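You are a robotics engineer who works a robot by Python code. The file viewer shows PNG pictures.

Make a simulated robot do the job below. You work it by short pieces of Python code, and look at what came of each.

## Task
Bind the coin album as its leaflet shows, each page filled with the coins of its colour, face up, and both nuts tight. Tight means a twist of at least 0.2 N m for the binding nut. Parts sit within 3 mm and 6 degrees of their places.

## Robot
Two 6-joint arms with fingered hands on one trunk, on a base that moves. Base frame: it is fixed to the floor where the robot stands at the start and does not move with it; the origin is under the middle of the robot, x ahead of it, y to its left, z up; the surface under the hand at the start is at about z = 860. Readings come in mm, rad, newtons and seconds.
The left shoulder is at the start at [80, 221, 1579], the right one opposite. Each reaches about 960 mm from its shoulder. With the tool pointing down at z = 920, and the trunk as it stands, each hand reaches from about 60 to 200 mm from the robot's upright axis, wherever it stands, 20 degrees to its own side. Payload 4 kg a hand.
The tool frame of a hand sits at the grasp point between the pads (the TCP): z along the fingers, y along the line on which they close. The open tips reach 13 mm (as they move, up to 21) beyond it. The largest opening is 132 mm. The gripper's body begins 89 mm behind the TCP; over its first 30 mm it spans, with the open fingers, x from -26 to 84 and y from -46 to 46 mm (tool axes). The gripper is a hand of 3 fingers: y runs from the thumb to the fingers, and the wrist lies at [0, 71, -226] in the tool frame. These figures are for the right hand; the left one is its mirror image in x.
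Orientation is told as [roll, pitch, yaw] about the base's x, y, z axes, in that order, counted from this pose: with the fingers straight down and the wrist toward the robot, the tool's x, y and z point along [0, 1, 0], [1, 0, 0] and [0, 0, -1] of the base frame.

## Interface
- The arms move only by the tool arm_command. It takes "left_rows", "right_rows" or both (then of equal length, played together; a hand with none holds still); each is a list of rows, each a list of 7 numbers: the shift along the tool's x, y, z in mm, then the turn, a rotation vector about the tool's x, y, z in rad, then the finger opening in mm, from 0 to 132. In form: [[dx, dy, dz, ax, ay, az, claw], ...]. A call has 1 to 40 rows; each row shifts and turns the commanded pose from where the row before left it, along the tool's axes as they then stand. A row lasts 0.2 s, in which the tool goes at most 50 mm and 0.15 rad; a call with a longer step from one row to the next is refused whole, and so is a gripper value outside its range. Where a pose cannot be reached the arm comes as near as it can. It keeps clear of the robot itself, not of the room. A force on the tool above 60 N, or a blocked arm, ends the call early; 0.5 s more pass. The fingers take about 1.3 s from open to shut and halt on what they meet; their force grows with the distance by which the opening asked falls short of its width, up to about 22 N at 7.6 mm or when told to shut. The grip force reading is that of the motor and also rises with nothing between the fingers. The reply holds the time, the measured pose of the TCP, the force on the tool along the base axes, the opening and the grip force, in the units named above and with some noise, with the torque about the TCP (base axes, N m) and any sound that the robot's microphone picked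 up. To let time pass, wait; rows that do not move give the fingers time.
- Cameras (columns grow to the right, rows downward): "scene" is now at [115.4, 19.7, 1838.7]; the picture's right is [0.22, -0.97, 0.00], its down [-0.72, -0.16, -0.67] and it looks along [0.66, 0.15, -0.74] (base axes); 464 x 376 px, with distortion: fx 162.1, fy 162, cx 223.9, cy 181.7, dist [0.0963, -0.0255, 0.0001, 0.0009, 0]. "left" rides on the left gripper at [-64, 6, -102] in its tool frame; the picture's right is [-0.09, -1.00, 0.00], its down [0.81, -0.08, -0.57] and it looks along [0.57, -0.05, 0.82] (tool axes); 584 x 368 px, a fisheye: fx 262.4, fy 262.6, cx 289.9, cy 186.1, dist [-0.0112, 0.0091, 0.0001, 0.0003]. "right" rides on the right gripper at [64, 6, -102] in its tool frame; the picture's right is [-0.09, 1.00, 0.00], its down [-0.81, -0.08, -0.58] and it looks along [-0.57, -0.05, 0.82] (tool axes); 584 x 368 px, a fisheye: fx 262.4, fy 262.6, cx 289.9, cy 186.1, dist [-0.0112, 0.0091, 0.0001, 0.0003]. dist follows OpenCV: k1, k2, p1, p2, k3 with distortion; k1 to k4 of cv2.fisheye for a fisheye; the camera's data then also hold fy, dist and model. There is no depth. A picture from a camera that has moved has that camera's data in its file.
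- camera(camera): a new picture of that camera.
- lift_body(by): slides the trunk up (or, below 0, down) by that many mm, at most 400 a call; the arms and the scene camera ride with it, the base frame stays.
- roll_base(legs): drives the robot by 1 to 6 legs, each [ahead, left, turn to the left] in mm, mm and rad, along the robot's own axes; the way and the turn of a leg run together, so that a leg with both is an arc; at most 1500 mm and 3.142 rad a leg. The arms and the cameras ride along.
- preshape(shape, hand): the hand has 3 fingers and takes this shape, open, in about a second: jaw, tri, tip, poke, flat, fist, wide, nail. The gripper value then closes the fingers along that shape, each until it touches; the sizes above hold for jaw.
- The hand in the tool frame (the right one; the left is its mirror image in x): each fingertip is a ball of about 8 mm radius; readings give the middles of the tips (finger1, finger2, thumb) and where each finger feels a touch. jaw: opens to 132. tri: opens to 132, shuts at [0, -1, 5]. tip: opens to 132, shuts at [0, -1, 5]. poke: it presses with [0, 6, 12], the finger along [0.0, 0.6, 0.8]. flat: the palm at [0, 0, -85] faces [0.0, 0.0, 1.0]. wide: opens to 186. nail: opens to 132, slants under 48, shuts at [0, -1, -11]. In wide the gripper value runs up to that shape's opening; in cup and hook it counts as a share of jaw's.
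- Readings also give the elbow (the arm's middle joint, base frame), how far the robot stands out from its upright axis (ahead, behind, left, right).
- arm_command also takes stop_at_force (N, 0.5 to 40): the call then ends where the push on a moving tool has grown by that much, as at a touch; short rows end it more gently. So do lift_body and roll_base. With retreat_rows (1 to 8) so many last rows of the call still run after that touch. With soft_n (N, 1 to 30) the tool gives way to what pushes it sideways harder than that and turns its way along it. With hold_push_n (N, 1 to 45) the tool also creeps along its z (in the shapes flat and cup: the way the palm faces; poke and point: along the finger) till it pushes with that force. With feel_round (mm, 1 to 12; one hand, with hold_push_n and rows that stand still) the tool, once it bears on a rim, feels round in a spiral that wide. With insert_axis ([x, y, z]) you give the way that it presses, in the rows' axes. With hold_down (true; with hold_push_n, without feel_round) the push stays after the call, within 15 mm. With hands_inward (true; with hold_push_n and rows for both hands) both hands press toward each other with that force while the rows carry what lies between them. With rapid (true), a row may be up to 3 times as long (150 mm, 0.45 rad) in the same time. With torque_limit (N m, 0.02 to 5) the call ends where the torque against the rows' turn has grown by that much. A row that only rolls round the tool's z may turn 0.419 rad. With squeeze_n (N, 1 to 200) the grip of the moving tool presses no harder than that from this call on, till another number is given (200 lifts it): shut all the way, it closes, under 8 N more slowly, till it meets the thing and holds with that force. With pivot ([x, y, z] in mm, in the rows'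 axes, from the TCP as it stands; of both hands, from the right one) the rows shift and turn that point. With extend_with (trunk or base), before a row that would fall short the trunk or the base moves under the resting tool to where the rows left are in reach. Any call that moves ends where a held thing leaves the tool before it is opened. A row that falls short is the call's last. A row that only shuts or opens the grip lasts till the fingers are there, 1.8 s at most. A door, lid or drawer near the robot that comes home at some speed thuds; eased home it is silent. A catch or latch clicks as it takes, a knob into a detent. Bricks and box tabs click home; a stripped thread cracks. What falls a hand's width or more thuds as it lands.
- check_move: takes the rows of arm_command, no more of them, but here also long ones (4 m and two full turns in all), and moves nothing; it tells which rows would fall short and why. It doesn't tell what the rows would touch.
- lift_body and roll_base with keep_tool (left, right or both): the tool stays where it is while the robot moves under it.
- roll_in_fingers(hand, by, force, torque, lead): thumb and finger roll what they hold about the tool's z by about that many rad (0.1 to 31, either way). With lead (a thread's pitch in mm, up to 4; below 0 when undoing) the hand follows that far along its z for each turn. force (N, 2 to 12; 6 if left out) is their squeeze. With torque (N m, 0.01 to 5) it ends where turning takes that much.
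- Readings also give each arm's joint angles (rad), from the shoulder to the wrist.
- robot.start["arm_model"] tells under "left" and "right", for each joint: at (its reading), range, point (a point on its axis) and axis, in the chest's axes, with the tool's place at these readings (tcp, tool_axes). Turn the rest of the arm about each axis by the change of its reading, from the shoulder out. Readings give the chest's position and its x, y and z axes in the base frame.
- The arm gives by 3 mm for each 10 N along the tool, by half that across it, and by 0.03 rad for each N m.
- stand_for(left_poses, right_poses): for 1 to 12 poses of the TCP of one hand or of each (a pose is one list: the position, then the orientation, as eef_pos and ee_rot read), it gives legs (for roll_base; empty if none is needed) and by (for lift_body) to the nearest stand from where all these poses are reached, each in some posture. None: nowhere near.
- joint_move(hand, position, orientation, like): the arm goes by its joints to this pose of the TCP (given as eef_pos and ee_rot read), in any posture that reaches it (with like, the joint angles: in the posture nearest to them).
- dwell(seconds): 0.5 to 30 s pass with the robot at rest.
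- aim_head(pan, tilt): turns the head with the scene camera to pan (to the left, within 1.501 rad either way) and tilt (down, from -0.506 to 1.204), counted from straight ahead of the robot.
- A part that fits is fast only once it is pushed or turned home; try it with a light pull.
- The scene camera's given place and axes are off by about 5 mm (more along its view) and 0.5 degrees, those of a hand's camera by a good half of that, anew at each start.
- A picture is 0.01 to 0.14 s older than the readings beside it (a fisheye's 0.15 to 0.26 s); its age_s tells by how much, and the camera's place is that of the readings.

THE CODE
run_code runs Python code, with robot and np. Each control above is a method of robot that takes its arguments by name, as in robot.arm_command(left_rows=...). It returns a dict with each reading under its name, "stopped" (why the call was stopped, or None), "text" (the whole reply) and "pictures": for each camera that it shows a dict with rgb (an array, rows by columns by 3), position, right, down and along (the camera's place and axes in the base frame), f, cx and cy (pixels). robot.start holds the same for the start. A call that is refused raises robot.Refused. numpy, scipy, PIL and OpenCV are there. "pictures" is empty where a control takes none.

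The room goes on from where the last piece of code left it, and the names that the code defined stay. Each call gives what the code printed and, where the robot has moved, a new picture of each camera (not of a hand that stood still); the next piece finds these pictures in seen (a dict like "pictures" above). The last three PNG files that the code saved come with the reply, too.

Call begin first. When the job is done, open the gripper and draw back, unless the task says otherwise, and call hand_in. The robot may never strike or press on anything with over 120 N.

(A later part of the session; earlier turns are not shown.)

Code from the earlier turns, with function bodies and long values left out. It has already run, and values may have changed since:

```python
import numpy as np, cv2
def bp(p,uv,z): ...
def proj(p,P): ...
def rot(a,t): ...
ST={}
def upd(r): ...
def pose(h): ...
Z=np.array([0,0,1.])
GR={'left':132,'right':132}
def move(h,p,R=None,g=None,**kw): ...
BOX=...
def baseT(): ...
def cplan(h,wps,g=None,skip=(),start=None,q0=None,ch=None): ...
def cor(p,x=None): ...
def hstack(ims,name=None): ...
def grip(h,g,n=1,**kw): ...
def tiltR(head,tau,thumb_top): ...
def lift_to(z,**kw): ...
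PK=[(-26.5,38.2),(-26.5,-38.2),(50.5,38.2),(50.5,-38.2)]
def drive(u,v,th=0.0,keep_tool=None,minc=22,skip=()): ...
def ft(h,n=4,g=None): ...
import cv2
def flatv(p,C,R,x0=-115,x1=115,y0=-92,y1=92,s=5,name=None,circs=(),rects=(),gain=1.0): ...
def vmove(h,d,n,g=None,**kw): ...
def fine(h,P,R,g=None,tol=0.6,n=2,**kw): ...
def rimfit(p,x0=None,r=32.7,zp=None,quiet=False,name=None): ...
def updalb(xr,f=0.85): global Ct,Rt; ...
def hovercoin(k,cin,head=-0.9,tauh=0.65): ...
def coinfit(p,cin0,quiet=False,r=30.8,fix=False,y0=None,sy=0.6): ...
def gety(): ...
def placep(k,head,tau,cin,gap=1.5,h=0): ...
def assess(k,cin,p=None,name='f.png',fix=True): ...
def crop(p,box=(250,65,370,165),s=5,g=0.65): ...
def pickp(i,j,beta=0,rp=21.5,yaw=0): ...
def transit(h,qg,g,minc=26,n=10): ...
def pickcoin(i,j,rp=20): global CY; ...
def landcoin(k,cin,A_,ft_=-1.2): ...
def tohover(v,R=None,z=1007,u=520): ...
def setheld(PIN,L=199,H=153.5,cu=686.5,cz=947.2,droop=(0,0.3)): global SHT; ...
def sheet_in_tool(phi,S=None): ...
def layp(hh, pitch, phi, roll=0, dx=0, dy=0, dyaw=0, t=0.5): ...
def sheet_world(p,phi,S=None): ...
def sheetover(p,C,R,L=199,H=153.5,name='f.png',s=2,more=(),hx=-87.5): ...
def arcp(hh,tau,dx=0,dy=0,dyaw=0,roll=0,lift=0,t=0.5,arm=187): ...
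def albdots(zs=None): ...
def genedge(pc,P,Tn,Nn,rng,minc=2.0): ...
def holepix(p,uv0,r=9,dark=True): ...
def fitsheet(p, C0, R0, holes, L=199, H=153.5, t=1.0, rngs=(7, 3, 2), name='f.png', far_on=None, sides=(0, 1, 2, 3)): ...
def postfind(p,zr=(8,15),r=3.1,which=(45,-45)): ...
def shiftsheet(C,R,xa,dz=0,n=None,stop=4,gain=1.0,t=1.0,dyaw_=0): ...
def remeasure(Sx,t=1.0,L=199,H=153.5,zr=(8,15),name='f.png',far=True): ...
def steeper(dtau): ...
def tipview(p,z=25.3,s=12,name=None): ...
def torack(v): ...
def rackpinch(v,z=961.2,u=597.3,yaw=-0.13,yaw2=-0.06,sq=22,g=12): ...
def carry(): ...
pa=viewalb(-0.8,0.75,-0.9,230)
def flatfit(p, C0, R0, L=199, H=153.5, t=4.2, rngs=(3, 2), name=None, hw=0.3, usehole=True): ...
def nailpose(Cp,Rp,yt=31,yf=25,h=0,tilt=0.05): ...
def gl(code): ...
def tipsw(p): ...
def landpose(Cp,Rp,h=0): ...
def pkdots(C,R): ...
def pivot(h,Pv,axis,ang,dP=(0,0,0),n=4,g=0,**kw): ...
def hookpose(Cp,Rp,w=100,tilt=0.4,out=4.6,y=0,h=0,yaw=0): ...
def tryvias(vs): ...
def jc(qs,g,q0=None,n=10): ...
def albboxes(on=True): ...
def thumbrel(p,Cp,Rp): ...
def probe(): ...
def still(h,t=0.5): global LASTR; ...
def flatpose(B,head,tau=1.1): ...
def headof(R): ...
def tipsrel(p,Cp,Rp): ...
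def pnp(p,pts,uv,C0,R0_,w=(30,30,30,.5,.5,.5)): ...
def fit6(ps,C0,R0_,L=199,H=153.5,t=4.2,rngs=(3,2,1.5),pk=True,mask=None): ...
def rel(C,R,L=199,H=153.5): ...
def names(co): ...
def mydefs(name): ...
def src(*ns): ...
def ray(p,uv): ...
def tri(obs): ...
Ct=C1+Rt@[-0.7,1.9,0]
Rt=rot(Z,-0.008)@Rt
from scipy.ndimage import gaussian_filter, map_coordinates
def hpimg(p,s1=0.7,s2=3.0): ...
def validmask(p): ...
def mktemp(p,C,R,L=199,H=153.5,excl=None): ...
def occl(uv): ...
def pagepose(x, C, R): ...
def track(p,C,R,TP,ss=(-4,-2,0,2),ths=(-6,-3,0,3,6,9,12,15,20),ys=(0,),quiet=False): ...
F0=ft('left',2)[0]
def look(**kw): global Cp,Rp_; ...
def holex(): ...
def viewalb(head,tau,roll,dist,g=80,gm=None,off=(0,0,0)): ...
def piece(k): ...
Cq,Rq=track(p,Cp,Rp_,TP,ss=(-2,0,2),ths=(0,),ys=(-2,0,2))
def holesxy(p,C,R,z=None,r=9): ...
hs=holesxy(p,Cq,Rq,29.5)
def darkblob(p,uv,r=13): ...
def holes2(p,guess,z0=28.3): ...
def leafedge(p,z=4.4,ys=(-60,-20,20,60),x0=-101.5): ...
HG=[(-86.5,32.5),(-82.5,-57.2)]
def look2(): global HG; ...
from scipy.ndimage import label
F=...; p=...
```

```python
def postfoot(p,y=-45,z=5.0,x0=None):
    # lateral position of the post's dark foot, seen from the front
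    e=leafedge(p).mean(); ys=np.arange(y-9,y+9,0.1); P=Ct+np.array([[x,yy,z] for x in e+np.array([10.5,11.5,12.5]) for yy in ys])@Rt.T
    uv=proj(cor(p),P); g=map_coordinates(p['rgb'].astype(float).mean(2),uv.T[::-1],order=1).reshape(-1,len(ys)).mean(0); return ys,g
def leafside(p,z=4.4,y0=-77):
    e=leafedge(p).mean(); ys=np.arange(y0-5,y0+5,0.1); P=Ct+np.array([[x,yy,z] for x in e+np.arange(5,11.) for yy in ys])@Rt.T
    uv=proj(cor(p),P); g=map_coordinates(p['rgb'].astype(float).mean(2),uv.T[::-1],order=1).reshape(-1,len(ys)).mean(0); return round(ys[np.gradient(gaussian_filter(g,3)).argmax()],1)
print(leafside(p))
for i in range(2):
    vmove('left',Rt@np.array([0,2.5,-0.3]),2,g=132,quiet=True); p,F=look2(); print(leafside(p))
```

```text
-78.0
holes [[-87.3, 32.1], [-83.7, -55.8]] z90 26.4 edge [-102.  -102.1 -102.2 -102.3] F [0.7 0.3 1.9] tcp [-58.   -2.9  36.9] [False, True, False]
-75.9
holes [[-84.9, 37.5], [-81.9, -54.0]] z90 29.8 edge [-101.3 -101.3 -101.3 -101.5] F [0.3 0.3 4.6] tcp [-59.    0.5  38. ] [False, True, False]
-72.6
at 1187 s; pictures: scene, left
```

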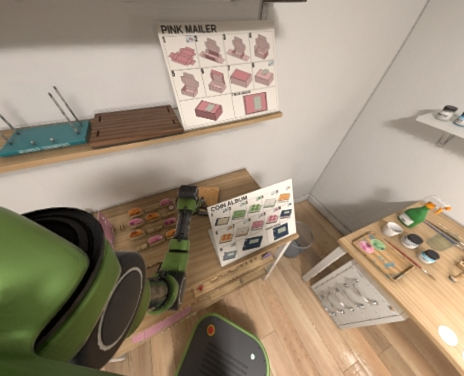

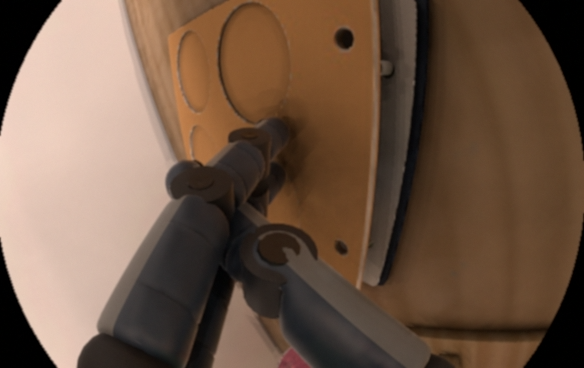

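```python
def posty(p,e,y0=-45,zr=(5.5,9.5),r=3.0):
    pc=cor(p); o=np.array(pc['position']); B=Ct+Rt@[e+12.3,y0,0]
    s=np.arange(-9,9.01,0.1); zz=np.linspace(*zr,6); P=B+s[None,:,None]*Rt[:,1]+zz[:,None,None]*Z
    uv=proj(pc,P.reshape(-1,3)); c=map_coordinates(p['rgb'].astype(float).mean(2),[uv[:,1],uv[:,0]],order=1).reshape(len(zz),len(s)).mean(0)
    g=np.gradient(gaussian_filter(c,2)); n=int(r*10); sc=np.sqrt(np.clip(g[:-2*n],0,None)*np.clip(-g[2*n:],0,None)); return y0+s[sc.argmax()+n]
def look2(name=None):
    global HG,NEED
    p=still('left'); F=Rt.T@(np.array(LASTR['left_mean force'])-F0); Hs,H9=holes2(p,HG); HG=Hs[:,:2]; ed=leafedge(p); py=posty(p,ed.mean())
    k=np.polyfit((-60,-20,20,60),ed,1); PO=np.array([[np.polyval(k,45)+12.3,py+90],[np.polyval(k,-45)+12.3,py]]); Hm=Hs[:,:2].copy(); Hm[0,1]=Hm[1,1]+np.sqrt(90**2-(Hm[0,0]-Hm[1,0])**2); NEED=PO-Hm
    print('need',np.round(NEED,1).tolist(),'z90',round(H9[0,2],1),'posts',np.round(PO,1).tolist(),'F',np.round(F,1),'tcp',np.round(Rt.T@(pose('left')[0]-Ct),1))
    if name: hstack([flatv(p,Ct+Z*z,Rt,-115,-65,-70,70,s=6,circs=[(a,b,3) for a,b in PO],gain=1.5) for z in (4.4,28.3)],name)
    return p,F
p,F=look2('a.png')
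```

```text
need [[-4.3, 10.4], [-7.2, 10.3]] z90 29.3 posts [[-89.0, 46.9], [-89.0, -43.1]] F [ 0.1 -0.1  5. ] tcp [-59.    0.4  38. ]
at 1187 s; pictures: scene, a.png
```

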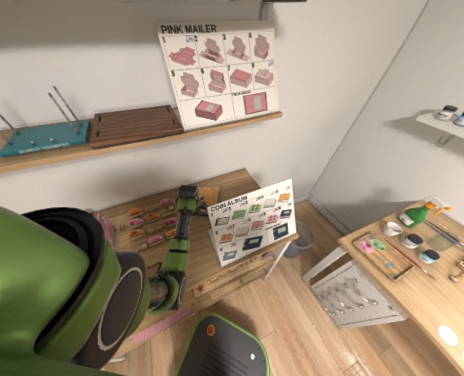

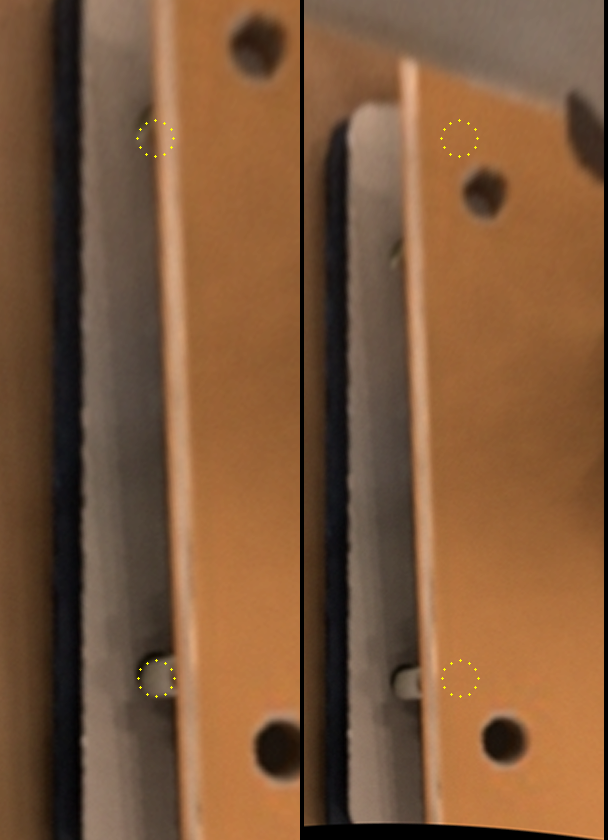

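```python
def dragstep(maxd=3,f=2.5,off=(0,0),gain=0.9):
    F=Rt.T@(np.array(LASTR['left_mean force'])-F0); d=(NEED.mean(0)+np.array(off))*gain; n=np.linalg.norm(d); d=d*min(1,maxd/n)
    dz=float(np.clip((F[2]-f)*0.3,-0.7,0.8))-0.105*d[0]
    vmove('left',Rt@np.array([d[0],d[1],dz]),3,g=132,quiet=True); return look2('a.png')
for i in range(3): p,F=dragstep()
```

```text
need [[-4.6, 9.8], [-7.2, 9.7]] z90 28.8 posts [[-89.8, 45.2], [-89.5, -44.8]] F [0.3 0.1 3.3] tcp [-61.    4.   37.4]
need [[-4.7, 8.7], [-7.0, 8.7]] z90 27.7 posts [[-89.5, 45.2], [-89.4, -44.8]] F [ 0.4 -0.2  2.5] tcp [-62.    6.   37.4]
need [[-4.9, 8.8], [-7.1, 8.7]] z90 28.8 posts [[-88.7, 45.7], [-88.6, -44.3]] F [ 0.2 -0.5  3.3] tcp [-64.    8.2  37.5]
at 1193 s; pictures: scene, left, a.png
```

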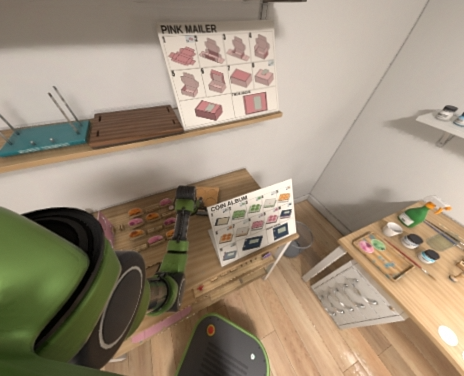

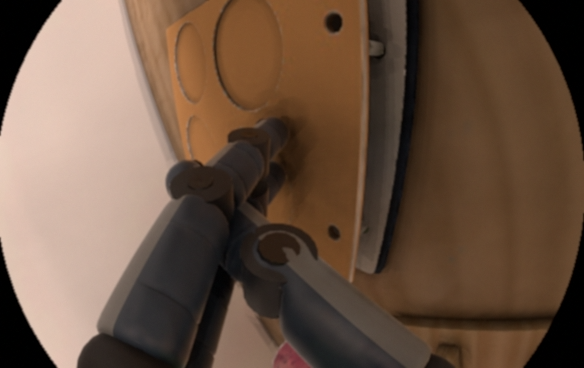

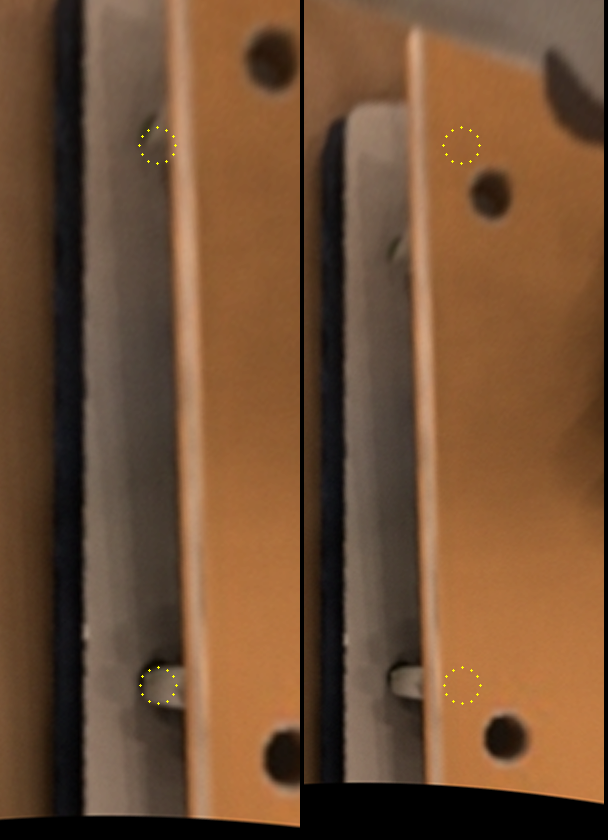

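```python
def pagefrom(HG,zt=28.5,zf=8.6):
    a,b=np.array(HG[0]),np.array(HG[1]); m=(a+b)/2; yaw=np.arctan2(-(a-b)[0],(a-b)[1])
    R=Rt@rot(Z,yaw)@rot([0,1,0],np.arcsin((zt-zf)/187)); return Ct+Rt@[m[0],m[1],zt]+R@[87.5,0,0],R
Cp,Rp_=pagefrom(HG); rel(Cp,Rp_); print(tipsrel(p,Cp,Rp_)+[99.5,0,0],ST['left_touch'],PK)
vmove('left',Z*12,3,g=132,quiet=True)
dr=np.array([-0.5,0.866]); B1=Cp+Rp_@np.r_[np.array(PK[1])+dr*19,5.5+8]
F1=np.array([-12.2,7.8,14.2]); F2=np.array([12.2,7.8,14.2])
for sg in (1,-1):
    R=tiltR(-0.72,0.85,False)@rot([0,0,1],0.3*sg); print(sg,(R@F1)[2],(R@F2)[2])
    if (R@F1)[2]<(R@F2)[2]: RF=R
P=B1-RF@F1; res=cplan('left',[(P,RF),(P-Z*8,RF)],g=10,skip=('alb','table','post0','post1')); print(res)
print(Rp_.T@(P+RF@F2-Cp))
```

```text
holeL [-83.8  37.2  28.5] holeR [-81.5 -52.8  28.5] farL [101.3  73.7   8.6] farR [105.2 -79.8   8.6] 
[[-57.77   0.87   9.38]
 [-51.87  23.68   8.8 ]] [None, [12.2, -3.5, 14.5], None] [(-26.5, 38.2), (-26.5, -38.2), (50.5, 38.2), (50.5, -38.2)]
1 -8.129703036624027 -3.370767158399714
-1 -3.370767158399714 -8.129703036624027
{'err': np.float64(0.0), 'margin': np.float64(0.11), 'clear': (20.4, 'leaf13', 29), 'q': array([ 0.26,  0.17,  0.  ,  1.72, -0.19, -1.81, -0.46]), 'jump': np.float64(0.08)}
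[-25.83  -0.36  19.37]
at 1194 s; pictures: scene, left
```

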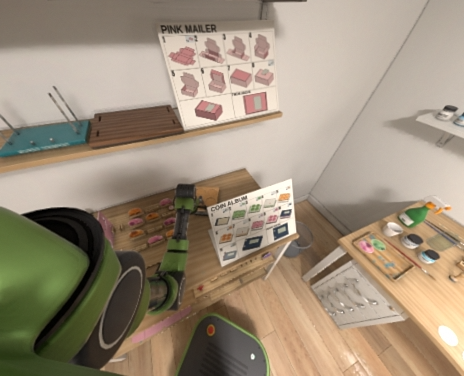

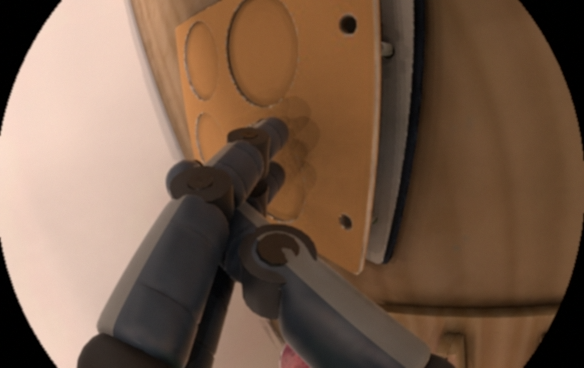

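```python
RF=tiltR(-0.8,0.85,False)@rot([0,0,1],0.3); P=B1-RF@F1+Z*1
print(cplan('left',[(P,RF),(P-Z*8,RF)],g=10,skip=('alb','table','post0','post1')))
move('left',P+Z*4,RF,g=132,quiet=True,step=8,astep=0.06); fine('left',P,RF,g=132)
F0=ft('left',2)[0]; p,F=look2('a.png'); Cp,Rp_=pagefrom(HG); print(tipsrel(p,Cp,Rp_)+[99.5,0,0])
vmove('left',-Z*5,3,g=132,quiet=True); p,F=look2('a.png'); print(tipsrel(p,Cp,Rp_)+[99.5,0,0])
for i in range(5):
    if F[2]>0.7: break
    vmove('left',-Z*1.0,2,g=132,quiet=True); p,F=look2('a.png'); print(tipsrel(p,Cp,Rp_)+[99.5,0,0],ST['left_touch'])
```

```text
{'err': np.float64(0.0), 'margin': np.float64(0.12), 'clear': (27.8, 'leaf13', 29), 'q': array([ 0.28,  0.18,  0.  ,  1.71, -0.18, -1.79, -0.56]), 'jump': np.float64(0.11)}
need [[-4.7, 8.6], [-7.3, 8.6]] z90 28.6 posts [[-89.5, 46.4], [-89.3, -43.6]] F [-0.1  0.4  0.5] tcp [-37.2 -12.   44.3]
[[-37.67 -23.14  16.12]
 [-24.94  -3.86  20.76]]
need [[-4.7, 8.7], [-7.1, 8.6]] z90 28.2 posts [[-89.2, 46.4], [-89.0, -43.6]] F [0.4 0.1 0.8] tcp [-36.8 -11.1  39.8]
[[-36.81 -22.17  10.5 ]
 [-24.08  -2.89  15.15]]
at 1200 s; pictures: scene, left, a.png
```

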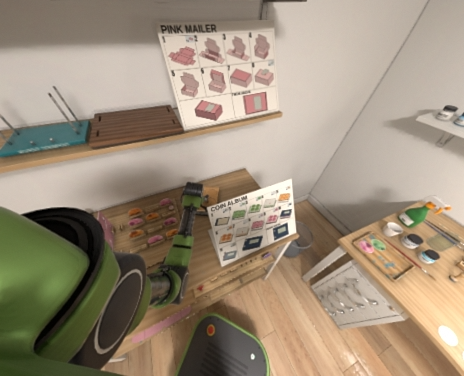

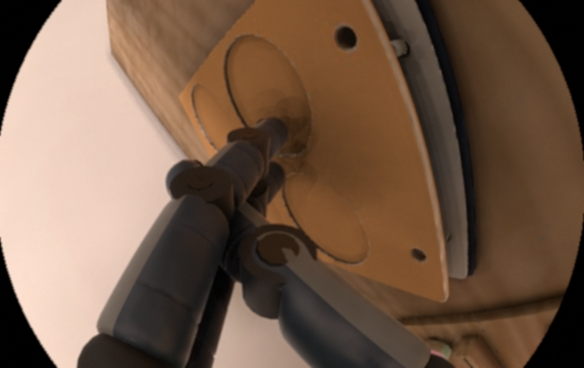

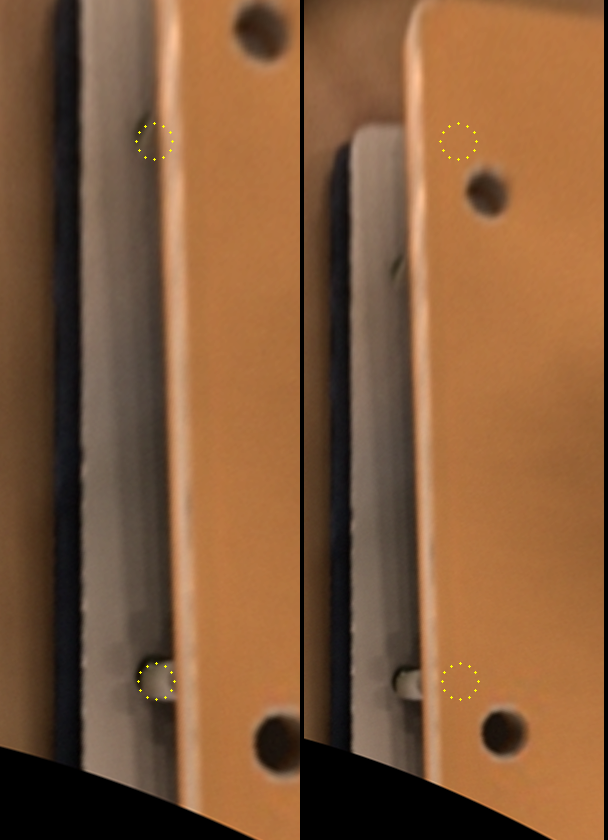

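```python
F0=ft('left',3)[0]
vmove('left',-Z*3,3,g=132,quiet=True); p,F=look2('a.png'); print(tipsrel(p,Cp,Rp_)[0]+[99.5,0,0],ST['left_touch'])
for i in range(5):
    if F[2]>1.0 and ST['left_touch'][0] is not None: break
    vmove('left',-Z*1.0,2,g=132,quiet=True); p,F=look2('a.png'); print(tipsrel(p,Cp,Rp_)[0]+[99.5,0,0],ST['left_touch'])
```

```text
need [[-4.8, 8.7], [-7.0, 8.7]] z90 28.2 posts [[-89.3, 46.8], [-89.2, -43.2]] F [ 0.2 -0.2  0.6] tcp [-38.  -11.7  36.1]
[-36.35 -22.53   6.95] [None, [12.2, -3.5, 14.5], None]
need [[-4.7, 8.7], [-7.0, 8.6]] z90 28.2 posts [[-89.4, 46.7], [-89.2, -43.3]] F [-0.   0.3 -0.2] tcp [-38.  -11.7  36.1]
[-36.35 -22.53   6.95] [None, [12.2, -3.5, 14.5], None]
need [[-4.5, 8.4], [-6.8, 8.4]] z90 27.8 posts [[-89.2, 46.9], [-89.0, -43.1]] F [ 0.6 -0.5  1.8] tcp [-36.6 -12.7  34.3]
[-35.87 -23.52   6.12] [None, [12.2, -3.5, 14.5], None]
need [[-5.2, 8.2], [-7.1, 8.2]] z90 27.9 posts [[-89.2, 45.7], [-89.3, -44.3]] F [-0.4  0.   1.6] tcp [-37.  -12.3  34.1]
[-36.38 -24.2    4.99] [[-12.9, 3.2, 18.7], None, None]
at 1207 s; pictures: scene, left, a.png
```

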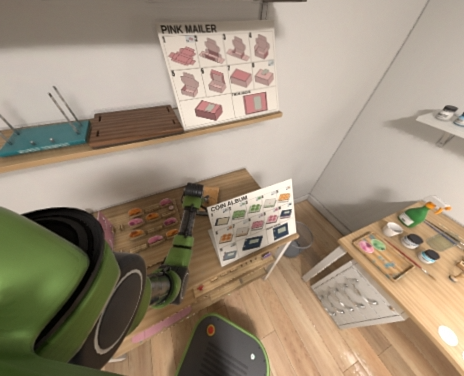

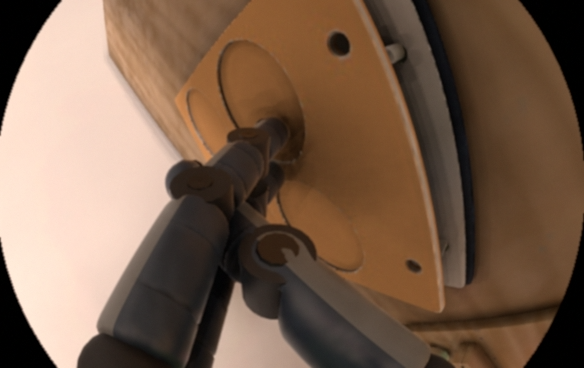

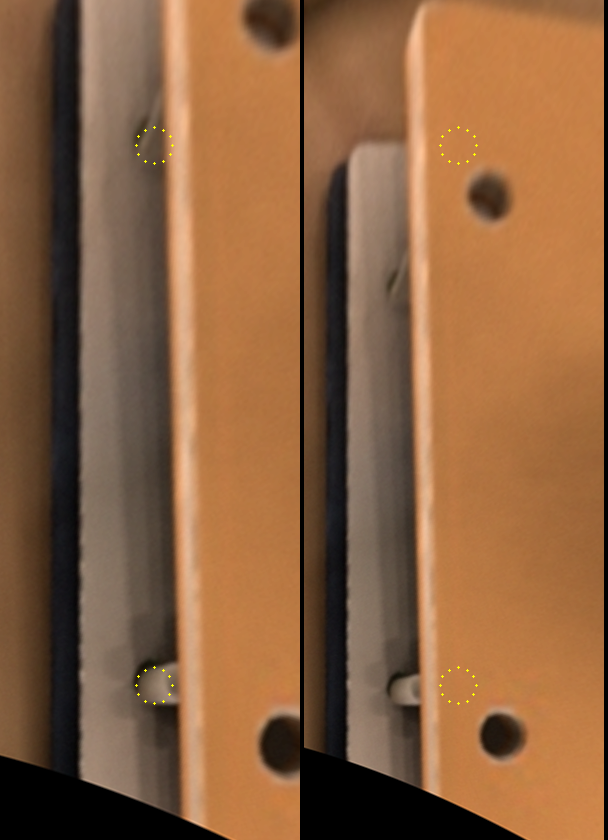

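```python
vmove('left',Rt@np.array([-6.2,7.2,0.9]),5,g=132,quiet=True); p,F=look2('a.png'); Cp,Rp_=pagefrom(HG); print(tipsrel(p,Cp,Rp_)[0]+[99.5,0,0],ST['left_touch'])
for i in range(2):
    p,F=dragstep(2.5,f=1.3); Cp,Rp_=pagefrom(HG); print(tipsrel(p,Cp,Rp_)[0]+[99.5,0,0],ST['left_touch'])
```

```text
need [[-5.7, 7.5], [-6.5, 7.5]] z90 28.7 posts [[-88.9, 46.5], [-88.4, -43.5]] F [0.3 0.  2.2] tcp [-44.3  -5.4  35.6]
[-42.75 -16.11   2.69] [[-11.8, 2.0, 16.0], None, None]
need [[-6.4, 5.7], [-6.5, 5.7]] z90 29.1 posts [[-88.9, 45.7], [-87.8, -44.3]] F [ 0.4 -0.6  1.2] tcp [-45.3  -2.8  36. ]
[-44.32 -16.53   5.67] [[-13.0, 3.9, 16.9], None, None]
need [[-3.6, 3.4], [-8.0, 3.4]] z90 28.7 posts [[-89.2, 46.2], [-91.6, -43.8]] F [ 0.1 -0.2  1.6] tcp [-46.4  -1.7  35.5]
[-43.13 -18.05   4.  ] [[-11.9, 1.9, 16.0], None, None]
at 1213 s; pictures: scene, left, a.png
```

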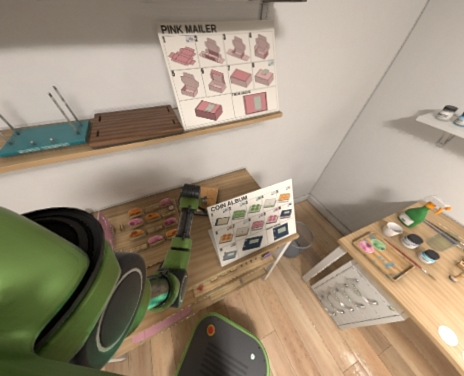

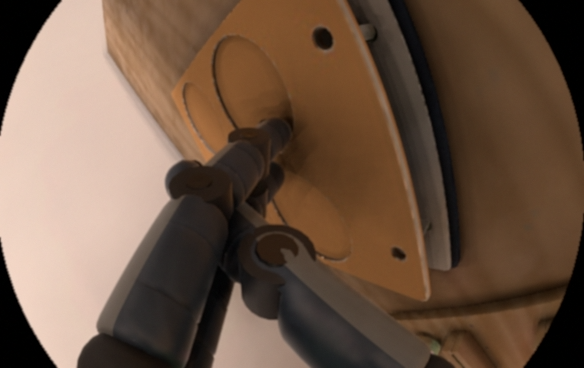

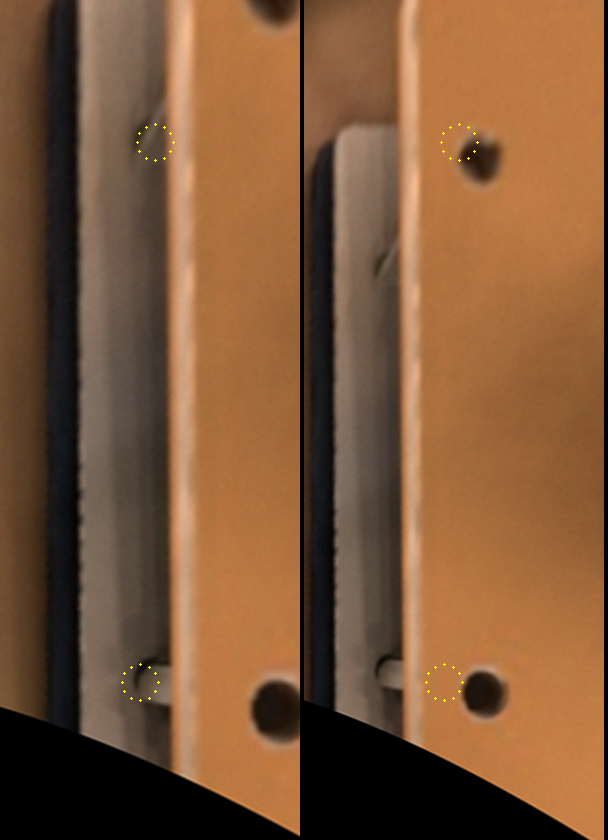

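```python
EY=(-35,-5,25,55)
def look2(name=None):
    global HG,NEED
    p=still('left'); F=Rt.T@(np.array(LASTR['left_mean force'])-F0); Hs,H9=holes2(p,HG); HG=Hs[:,:2]; ed=leafedge(p,ys=EY); py=posty(p,np.median(ed))
    e=np.median(ed); PO=np.array([[e+12.3,py+90],[e+12.3,py]]); Hm=Hs[:,:2].copy(); Hm[0,1]=Hm[1,1]+np.sqrt(90**2-(Hm[0,0]-Hm[1,0])**2); NEED=PO-Hm
    print('need',np.round(NEED,1).tolist(),'z90',round(H9[0,2],1),'edge',ed,round(py,1),'F',np.round(F,1),'tcp',np.round(Rt.T@(pose('left')[0]-Ct),1))
    if name: hstack([flatv(p,Ct+Z*z,Rt,-115,-65,-70,70,s=6,circs=[(a,b,3) for a,b in PO],gain=1.5) for z in (4.4,28.3)],name)
    return p,F
vmove('left',Rt@np.array([-7,-9,0.8]),5,g=132,quiet=True); p,F=look2('a.png'); Cp,Rp_=pagefrom(HG); print(tipsrel(p,Cp,Rp_)[0]+[99.5,0,0],ST['left_touch'])
p,F=dragstep(2.5,f=1.3); Cp,Rp_=pagefrom(HG); print(tipsrel(p,Cp,Rp_)[0]+[99.5,0,0],ST['left_touch'])
```

```text
need [[-3.9, 0.8], [-3.8, 0.8]] z90 28.6 edge [-100.9 -100.9 -100.9 -101. ] -44.4 F [ 0.  -0.5  2.3] tcp [-55.6 -10.4  37.9]
[-50.91 -28.34   5.11] [[-11.9, 1.9, 16.0], None, None]
need [[-3.8, 0.7], [-3.6, 0.7]] z90 27.8 edge [-100.7 -100.7 -100.7 -100.7] -44.2 F [ 0.7 -0.7  1.2] tcp [-56.3 -10.   37.6]
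[-51.52 -27.54   4.99] [[-11.9, 1.9, 16.0], None, None]
at 1216 s; pictures: scene, left, a.png
```

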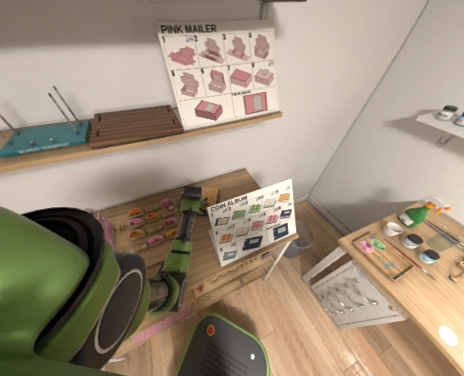

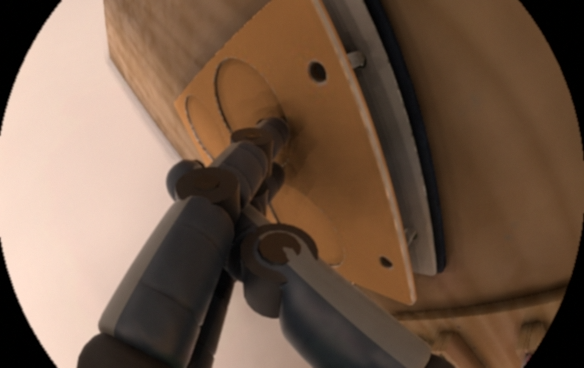

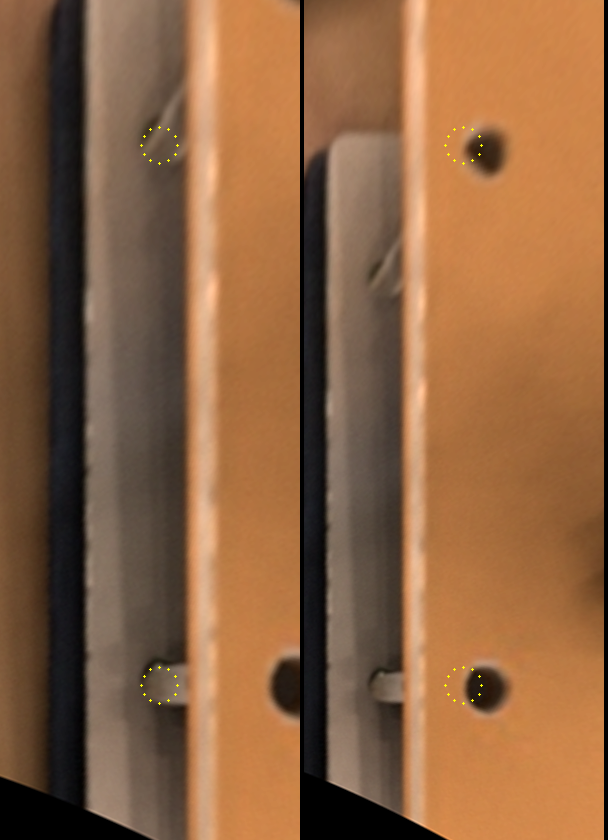

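```python
for i in range(4):
    vmove('left',Rt@np.array([-1.5,-0.8 if NEED[0,1]<0.8 else 0,0.15]),2,g=132,quiet=True); p,F=look2('a.png'); print(ST['left_touch'])
    Hs,H9=holes2(p,HG)
    if H9[0,2]<26 or NEED[:,0].mean()>-0.3: break
```

```text
need [[-3.6, -0.3], [-3.2, -0.3]] z90 27.6 edge [-102.1 -102.1 -102.  -101.9] -43.7 F [ 0.7 -0.5  1.1] tcp [-58.  -11.3  37.7]
[[-11.9, 1.9, 16.0], None, None]
need [[-6.2, 4.3], [2.1, 3.9]] z90 36.6 edge [-100.7 -100.7 -100.8 -100.8] -42.5 F [ 0.3 -0.1  0.2] tcp [-59.6 -12.7  39.2]
[[-11.9, 1.9, 16.0], None, None]
need [[-9.0, 5.6], [4.9, 4.5]] z90 39.5 edge [-102.1 -102.1 -102.2 -102.2] -43.6 F [ 0.1 -0.2  0.4] tcp [-61.  -11.2  39. ]
[[-11.9, 1.9, 16.0], None, None]
need [[-8.8, 5.9], [7.2, 4.5]] z90 37.8 edge [-101.4 -101.5 -101.5 -101.6] -42.1 F [ 0.3 -0.3  0.2] tcp [-62.9 -12.1  39.1]
[[-11.9, 1.9, 16.0], None, None]
at 1222 s; pictures: scene, left, a.png
```

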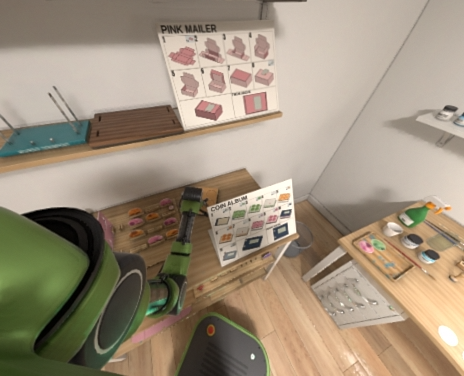

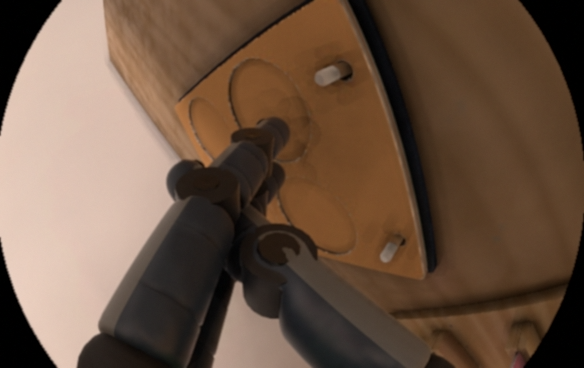

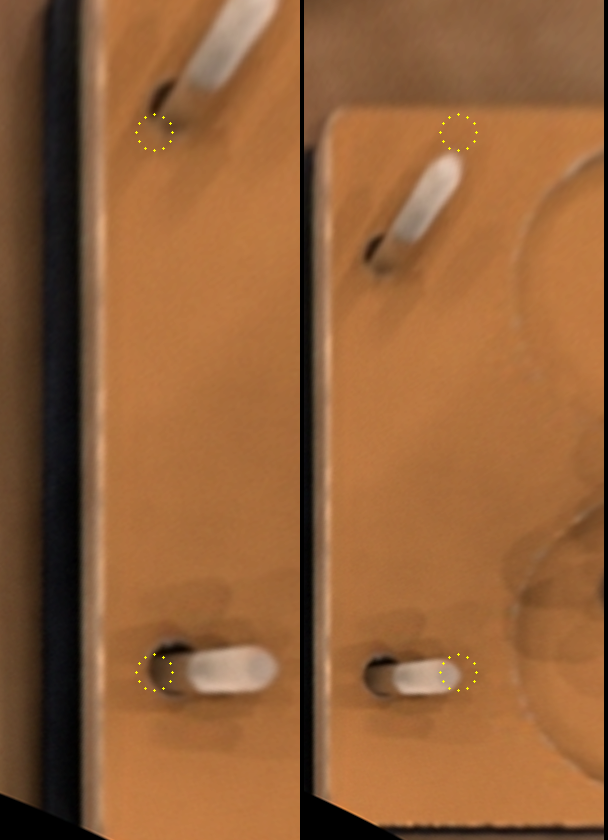

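```python
vmove('left',Z*70,4,g=132,quiet=True)
r=robot.preshape(shape='jaw',hand='left'); upd(r); upd(robot.dwell(seconds=1.0)); print(ST['left_fingertips'],ST['left_width'])
GR['left']=132; grip('left',80,2,squeeze_n=15,quiet=True); print(ST['left_fingertips'])
ZS=9.6; ZP=864.8+ZS; PCOL='o'; FILLED=set()
BOX['alb']=([630,-660,860],[915,-390,878])
pa=viewalb(-0.8,0.75,-0.9,205)
hstack([flatv(pa,Ct+Z*ZS,Rt,-115,115,-87.5,87.5,s=4,rects=[(199,153.5)],circs=[(x_,y_,32.7) for x_,y_ in PK],gain=1.1),tipview(pa)],'f.png');
src('rimfit','assess','coinfit','placep','pickp','rimobs','colok')
```

```text
[[-12.2, 73.3, 5.7], [12.0, 73.7, 5.4], [-0.4, -75.3, 4.4]] 131.4
[[-11.4, 47.6, 6.6], [12.0, 47.0, 6.3], [0.7, -48.8, 3.5]]
Traceback (most recent call last):
  File "code287", line 6, in <module>
    pa=viewalb(-0.8,0.75,-0.9,205)
  File "code267", line 5, in viewalb
    res=cplan('left',[(P,Rr)],g=g if gm is None else gm,skip=()); assert res['err']<1 and res['clear'][0]>17,res
                                                                         ^^^^^^^^^^^^^^^^^^^^^^^^^^^^^^^^^^^
AssertionError: {'err': np.float64(5.9), 'margin': np.float64(0.0), 'clear': (23.1, 'post1', 2), 'q': array([ 0.54,  0.12,  0.  ,  1.82,  0.65, -1.88,  0.36]), 'jump': np.float64(0.11)}
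at 1227 s; pictures: scene, left
```

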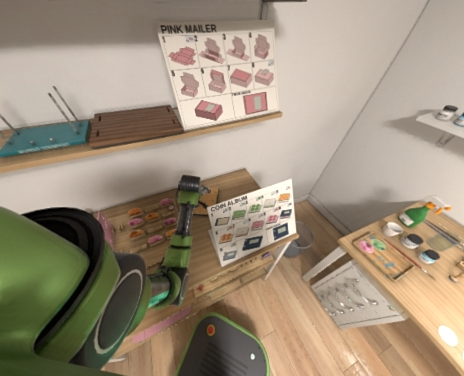

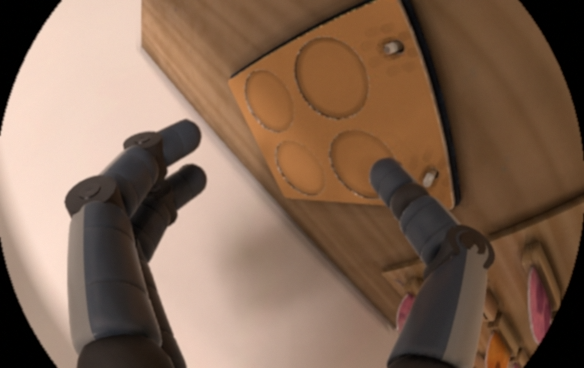

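```python
P,R=pose('left'); move('left',P+Z*20,tiltR(-0.8,0.7,False),g=40,quiet=True)
drive(60,-190,-0.6,keep_tool='left'); lift_to(1383,keep_tool='left'); print(baseT(),ST['chest position'])
pa=viewalb(-0.8,0.75,-0.9,205)
hstack([flatv(pa,Ct+Z*ZS,Rt,-115,115,-87.5,87.5,s=4,rects=[(199,153.5)],circs=[(x_,y_,32.7) for x_,y_ in PK],gain=1.1),tipview(pa)],'f.png');
src('rimfit','assess','coinfit','placep','pickp','rimobs','colok','coinedge')
```

```text
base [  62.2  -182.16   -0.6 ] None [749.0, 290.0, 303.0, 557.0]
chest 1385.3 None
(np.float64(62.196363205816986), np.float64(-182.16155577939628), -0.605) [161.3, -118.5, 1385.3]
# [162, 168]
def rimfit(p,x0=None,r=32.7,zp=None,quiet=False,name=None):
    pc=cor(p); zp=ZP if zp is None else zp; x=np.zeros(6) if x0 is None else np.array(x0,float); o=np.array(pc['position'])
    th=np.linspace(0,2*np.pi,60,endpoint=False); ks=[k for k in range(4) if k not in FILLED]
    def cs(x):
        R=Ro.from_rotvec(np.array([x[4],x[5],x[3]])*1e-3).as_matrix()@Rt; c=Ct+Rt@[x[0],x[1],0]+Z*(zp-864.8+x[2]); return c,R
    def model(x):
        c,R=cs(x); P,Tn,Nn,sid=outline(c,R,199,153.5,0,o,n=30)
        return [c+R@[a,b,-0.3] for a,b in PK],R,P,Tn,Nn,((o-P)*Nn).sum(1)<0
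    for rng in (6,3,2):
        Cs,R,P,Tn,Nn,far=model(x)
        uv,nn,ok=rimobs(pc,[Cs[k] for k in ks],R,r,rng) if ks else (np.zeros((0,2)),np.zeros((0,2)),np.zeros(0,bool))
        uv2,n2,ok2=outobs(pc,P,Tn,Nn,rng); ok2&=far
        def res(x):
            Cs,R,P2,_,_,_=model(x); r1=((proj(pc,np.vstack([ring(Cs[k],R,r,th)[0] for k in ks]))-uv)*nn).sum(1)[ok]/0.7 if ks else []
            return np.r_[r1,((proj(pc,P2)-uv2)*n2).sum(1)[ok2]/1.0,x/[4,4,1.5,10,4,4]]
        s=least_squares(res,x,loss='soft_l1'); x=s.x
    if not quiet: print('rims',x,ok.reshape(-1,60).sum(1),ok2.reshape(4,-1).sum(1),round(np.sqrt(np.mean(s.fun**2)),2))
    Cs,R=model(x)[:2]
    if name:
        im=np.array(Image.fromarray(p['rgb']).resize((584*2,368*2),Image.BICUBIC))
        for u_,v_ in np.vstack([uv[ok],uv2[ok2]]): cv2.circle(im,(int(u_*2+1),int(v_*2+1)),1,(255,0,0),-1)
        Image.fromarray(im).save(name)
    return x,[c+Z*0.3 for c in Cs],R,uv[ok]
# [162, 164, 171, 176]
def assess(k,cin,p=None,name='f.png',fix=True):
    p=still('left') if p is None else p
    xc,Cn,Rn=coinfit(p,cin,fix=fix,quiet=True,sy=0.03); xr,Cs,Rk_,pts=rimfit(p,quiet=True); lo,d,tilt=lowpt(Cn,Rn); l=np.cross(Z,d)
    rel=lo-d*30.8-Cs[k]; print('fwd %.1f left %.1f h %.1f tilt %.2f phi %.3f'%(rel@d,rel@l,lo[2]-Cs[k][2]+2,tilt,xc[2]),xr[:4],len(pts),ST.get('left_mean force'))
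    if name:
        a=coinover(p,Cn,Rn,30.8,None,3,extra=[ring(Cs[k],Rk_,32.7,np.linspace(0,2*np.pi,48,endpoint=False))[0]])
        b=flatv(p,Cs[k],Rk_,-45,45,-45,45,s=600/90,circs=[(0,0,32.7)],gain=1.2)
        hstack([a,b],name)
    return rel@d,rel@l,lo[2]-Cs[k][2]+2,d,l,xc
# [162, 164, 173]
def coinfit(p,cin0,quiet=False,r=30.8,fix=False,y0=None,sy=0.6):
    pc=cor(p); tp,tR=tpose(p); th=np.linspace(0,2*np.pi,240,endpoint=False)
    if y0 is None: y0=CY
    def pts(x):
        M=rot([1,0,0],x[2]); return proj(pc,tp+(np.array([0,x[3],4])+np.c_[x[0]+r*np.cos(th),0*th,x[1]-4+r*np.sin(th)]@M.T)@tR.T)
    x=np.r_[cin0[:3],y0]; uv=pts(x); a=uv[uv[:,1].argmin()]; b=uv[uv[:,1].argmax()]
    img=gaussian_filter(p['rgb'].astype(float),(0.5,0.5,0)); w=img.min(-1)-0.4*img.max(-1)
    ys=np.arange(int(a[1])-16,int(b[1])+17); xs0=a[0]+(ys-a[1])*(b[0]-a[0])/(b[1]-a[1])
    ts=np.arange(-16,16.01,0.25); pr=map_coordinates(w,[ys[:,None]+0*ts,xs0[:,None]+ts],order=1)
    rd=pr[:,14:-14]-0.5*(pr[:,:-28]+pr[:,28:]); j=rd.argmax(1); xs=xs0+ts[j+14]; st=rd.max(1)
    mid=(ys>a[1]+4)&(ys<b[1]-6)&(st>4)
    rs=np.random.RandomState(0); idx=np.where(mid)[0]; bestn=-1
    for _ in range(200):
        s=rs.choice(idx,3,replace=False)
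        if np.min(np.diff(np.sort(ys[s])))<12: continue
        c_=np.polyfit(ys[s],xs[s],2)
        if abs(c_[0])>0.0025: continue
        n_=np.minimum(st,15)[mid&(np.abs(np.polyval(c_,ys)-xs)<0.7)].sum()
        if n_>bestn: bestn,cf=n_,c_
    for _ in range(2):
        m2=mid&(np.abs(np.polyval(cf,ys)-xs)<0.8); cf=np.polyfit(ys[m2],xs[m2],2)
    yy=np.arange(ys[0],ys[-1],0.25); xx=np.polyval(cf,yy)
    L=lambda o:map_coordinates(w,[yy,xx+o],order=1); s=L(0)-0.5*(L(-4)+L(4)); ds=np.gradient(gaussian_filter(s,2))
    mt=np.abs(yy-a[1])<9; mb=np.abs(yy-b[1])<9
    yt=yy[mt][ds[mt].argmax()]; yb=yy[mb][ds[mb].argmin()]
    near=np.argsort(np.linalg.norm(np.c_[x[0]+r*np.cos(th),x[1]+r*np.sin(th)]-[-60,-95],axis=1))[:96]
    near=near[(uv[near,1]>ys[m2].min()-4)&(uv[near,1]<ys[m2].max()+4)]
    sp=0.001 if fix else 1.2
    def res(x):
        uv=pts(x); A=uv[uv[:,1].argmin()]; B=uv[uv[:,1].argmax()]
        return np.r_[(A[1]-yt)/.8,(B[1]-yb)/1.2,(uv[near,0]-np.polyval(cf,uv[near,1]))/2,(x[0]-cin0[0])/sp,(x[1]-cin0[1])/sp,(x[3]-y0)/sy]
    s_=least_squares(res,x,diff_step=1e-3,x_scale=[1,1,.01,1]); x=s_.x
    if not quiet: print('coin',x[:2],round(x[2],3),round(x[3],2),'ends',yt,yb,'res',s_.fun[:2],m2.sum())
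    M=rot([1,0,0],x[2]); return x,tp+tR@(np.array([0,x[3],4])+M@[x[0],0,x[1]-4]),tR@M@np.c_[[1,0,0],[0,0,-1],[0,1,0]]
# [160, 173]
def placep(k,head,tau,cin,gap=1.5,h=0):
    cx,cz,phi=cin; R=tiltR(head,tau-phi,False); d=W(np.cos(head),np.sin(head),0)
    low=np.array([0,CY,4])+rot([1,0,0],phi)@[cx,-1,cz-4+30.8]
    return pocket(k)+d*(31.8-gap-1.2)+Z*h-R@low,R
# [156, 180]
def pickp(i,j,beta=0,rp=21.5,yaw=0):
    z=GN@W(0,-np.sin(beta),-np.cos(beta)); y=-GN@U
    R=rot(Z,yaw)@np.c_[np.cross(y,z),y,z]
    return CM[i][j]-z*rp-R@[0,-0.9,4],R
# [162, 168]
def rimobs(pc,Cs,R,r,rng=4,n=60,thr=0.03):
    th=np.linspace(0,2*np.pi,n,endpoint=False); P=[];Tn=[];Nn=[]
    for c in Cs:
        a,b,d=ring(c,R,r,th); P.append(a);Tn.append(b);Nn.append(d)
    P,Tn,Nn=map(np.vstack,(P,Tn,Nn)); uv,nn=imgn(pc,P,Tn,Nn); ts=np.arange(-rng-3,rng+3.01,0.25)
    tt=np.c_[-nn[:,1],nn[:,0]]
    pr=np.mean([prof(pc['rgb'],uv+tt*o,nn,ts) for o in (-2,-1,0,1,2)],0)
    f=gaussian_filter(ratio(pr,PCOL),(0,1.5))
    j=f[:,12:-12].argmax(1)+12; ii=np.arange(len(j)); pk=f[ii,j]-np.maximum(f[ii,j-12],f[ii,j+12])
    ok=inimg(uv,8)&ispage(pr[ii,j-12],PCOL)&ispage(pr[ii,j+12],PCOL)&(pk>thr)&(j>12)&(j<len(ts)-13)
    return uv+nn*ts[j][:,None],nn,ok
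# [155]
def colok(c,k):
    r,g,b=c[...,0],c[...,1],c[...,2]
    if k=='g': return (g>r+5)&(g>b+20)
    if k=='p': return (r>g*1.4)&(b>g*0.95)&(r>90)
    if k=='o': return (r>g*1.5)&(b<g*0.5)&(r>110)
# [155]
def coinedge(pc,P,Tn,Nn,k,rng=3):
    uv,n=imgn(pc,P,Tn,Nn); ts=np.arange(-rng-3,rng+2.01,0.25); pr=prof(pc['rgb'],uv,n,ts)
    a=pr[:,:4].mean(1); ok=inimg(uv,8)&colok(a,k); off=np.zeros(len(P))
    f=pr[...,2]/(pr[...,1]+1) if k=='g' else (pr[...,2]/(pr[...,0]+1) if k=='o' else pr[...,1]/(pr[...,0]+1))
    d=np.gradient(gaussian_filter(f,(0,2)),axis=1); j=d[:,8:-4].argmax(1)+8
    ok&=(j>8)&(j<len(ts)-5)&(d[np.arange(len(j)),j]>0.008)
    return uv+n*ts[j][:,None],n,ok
at 1238 s; pictures: scene, right, left, f.png
```

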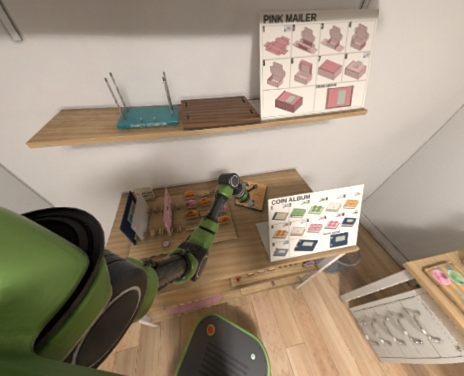

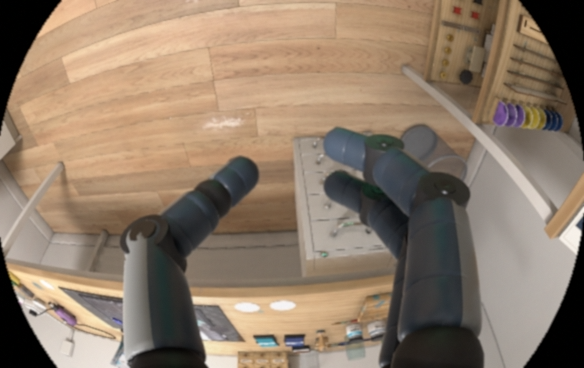

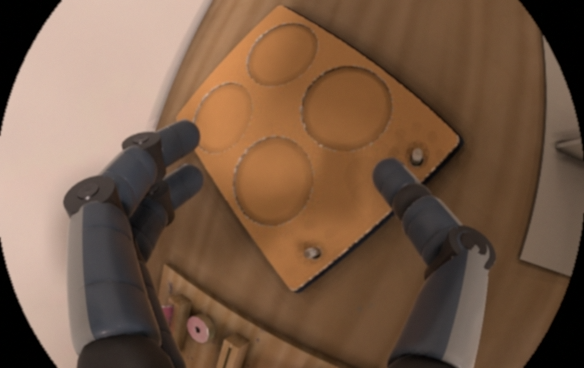

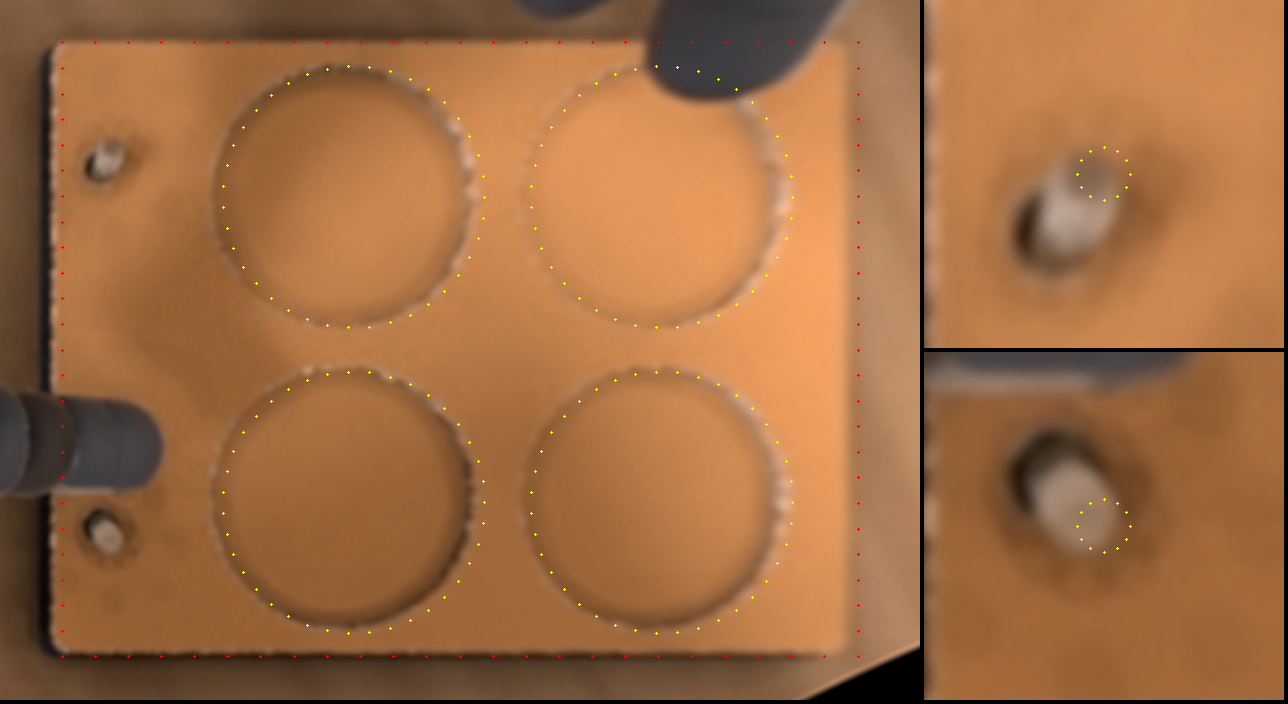

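```python
src('outobs','pocket')
for q in ((-60,0),(10,0),(90,0),(50,-38),(-26,38),(-130,0),(0,-100),(120,0),(0,100)):
    uv=proj(cor(pa),(Ct+Rt@[q[0],q[1],9.6])[None])[0].round().astype(int); c=pa['rgb'][uv[1]-1:uv[1]+2,uv[0]-1:uv[0]+2].reshape(-1,3).mean(0); print(q,c.round(),round(c[0]/c[1],2),round(c[2]/c[1],2))
xr,Cs,Rk_,pts=rimfit(pa,name='a.png')
```

```text
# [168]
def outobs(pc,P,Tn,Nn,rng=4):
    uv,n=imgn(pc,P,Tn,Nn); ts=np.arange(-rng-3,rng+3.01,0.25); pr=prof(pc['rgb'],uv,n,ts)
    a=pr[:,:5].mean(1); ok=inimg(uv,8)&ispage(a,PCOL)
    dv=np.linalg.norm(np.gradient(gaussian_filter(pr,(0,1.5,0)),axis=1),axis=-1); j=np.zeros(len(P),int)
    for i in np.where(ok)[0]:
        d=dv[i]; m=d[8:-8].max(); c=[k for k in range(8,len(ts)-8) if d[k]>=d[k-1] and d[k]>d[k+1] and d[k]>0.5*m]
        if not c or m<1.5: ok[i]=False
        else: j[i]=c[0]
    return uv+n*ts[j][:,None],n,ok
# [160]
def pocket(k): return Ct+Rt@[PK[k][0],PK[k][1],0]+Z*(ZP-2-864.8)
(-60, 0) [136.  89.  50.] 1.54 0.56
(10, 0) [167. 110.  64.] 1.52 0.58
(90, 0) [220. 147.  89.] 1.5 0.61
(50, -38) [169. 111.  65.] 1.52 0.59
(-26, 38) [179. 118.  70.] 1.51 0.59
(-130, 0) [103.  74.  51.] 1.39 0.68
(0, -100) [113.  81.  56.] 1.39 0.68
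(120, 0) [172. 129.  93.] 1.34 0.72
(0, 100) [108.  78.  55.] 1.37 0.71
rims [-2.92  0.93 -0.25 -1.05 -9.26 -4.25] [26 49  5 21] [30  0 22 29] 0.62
at 1238 s; pictures: a.png
```

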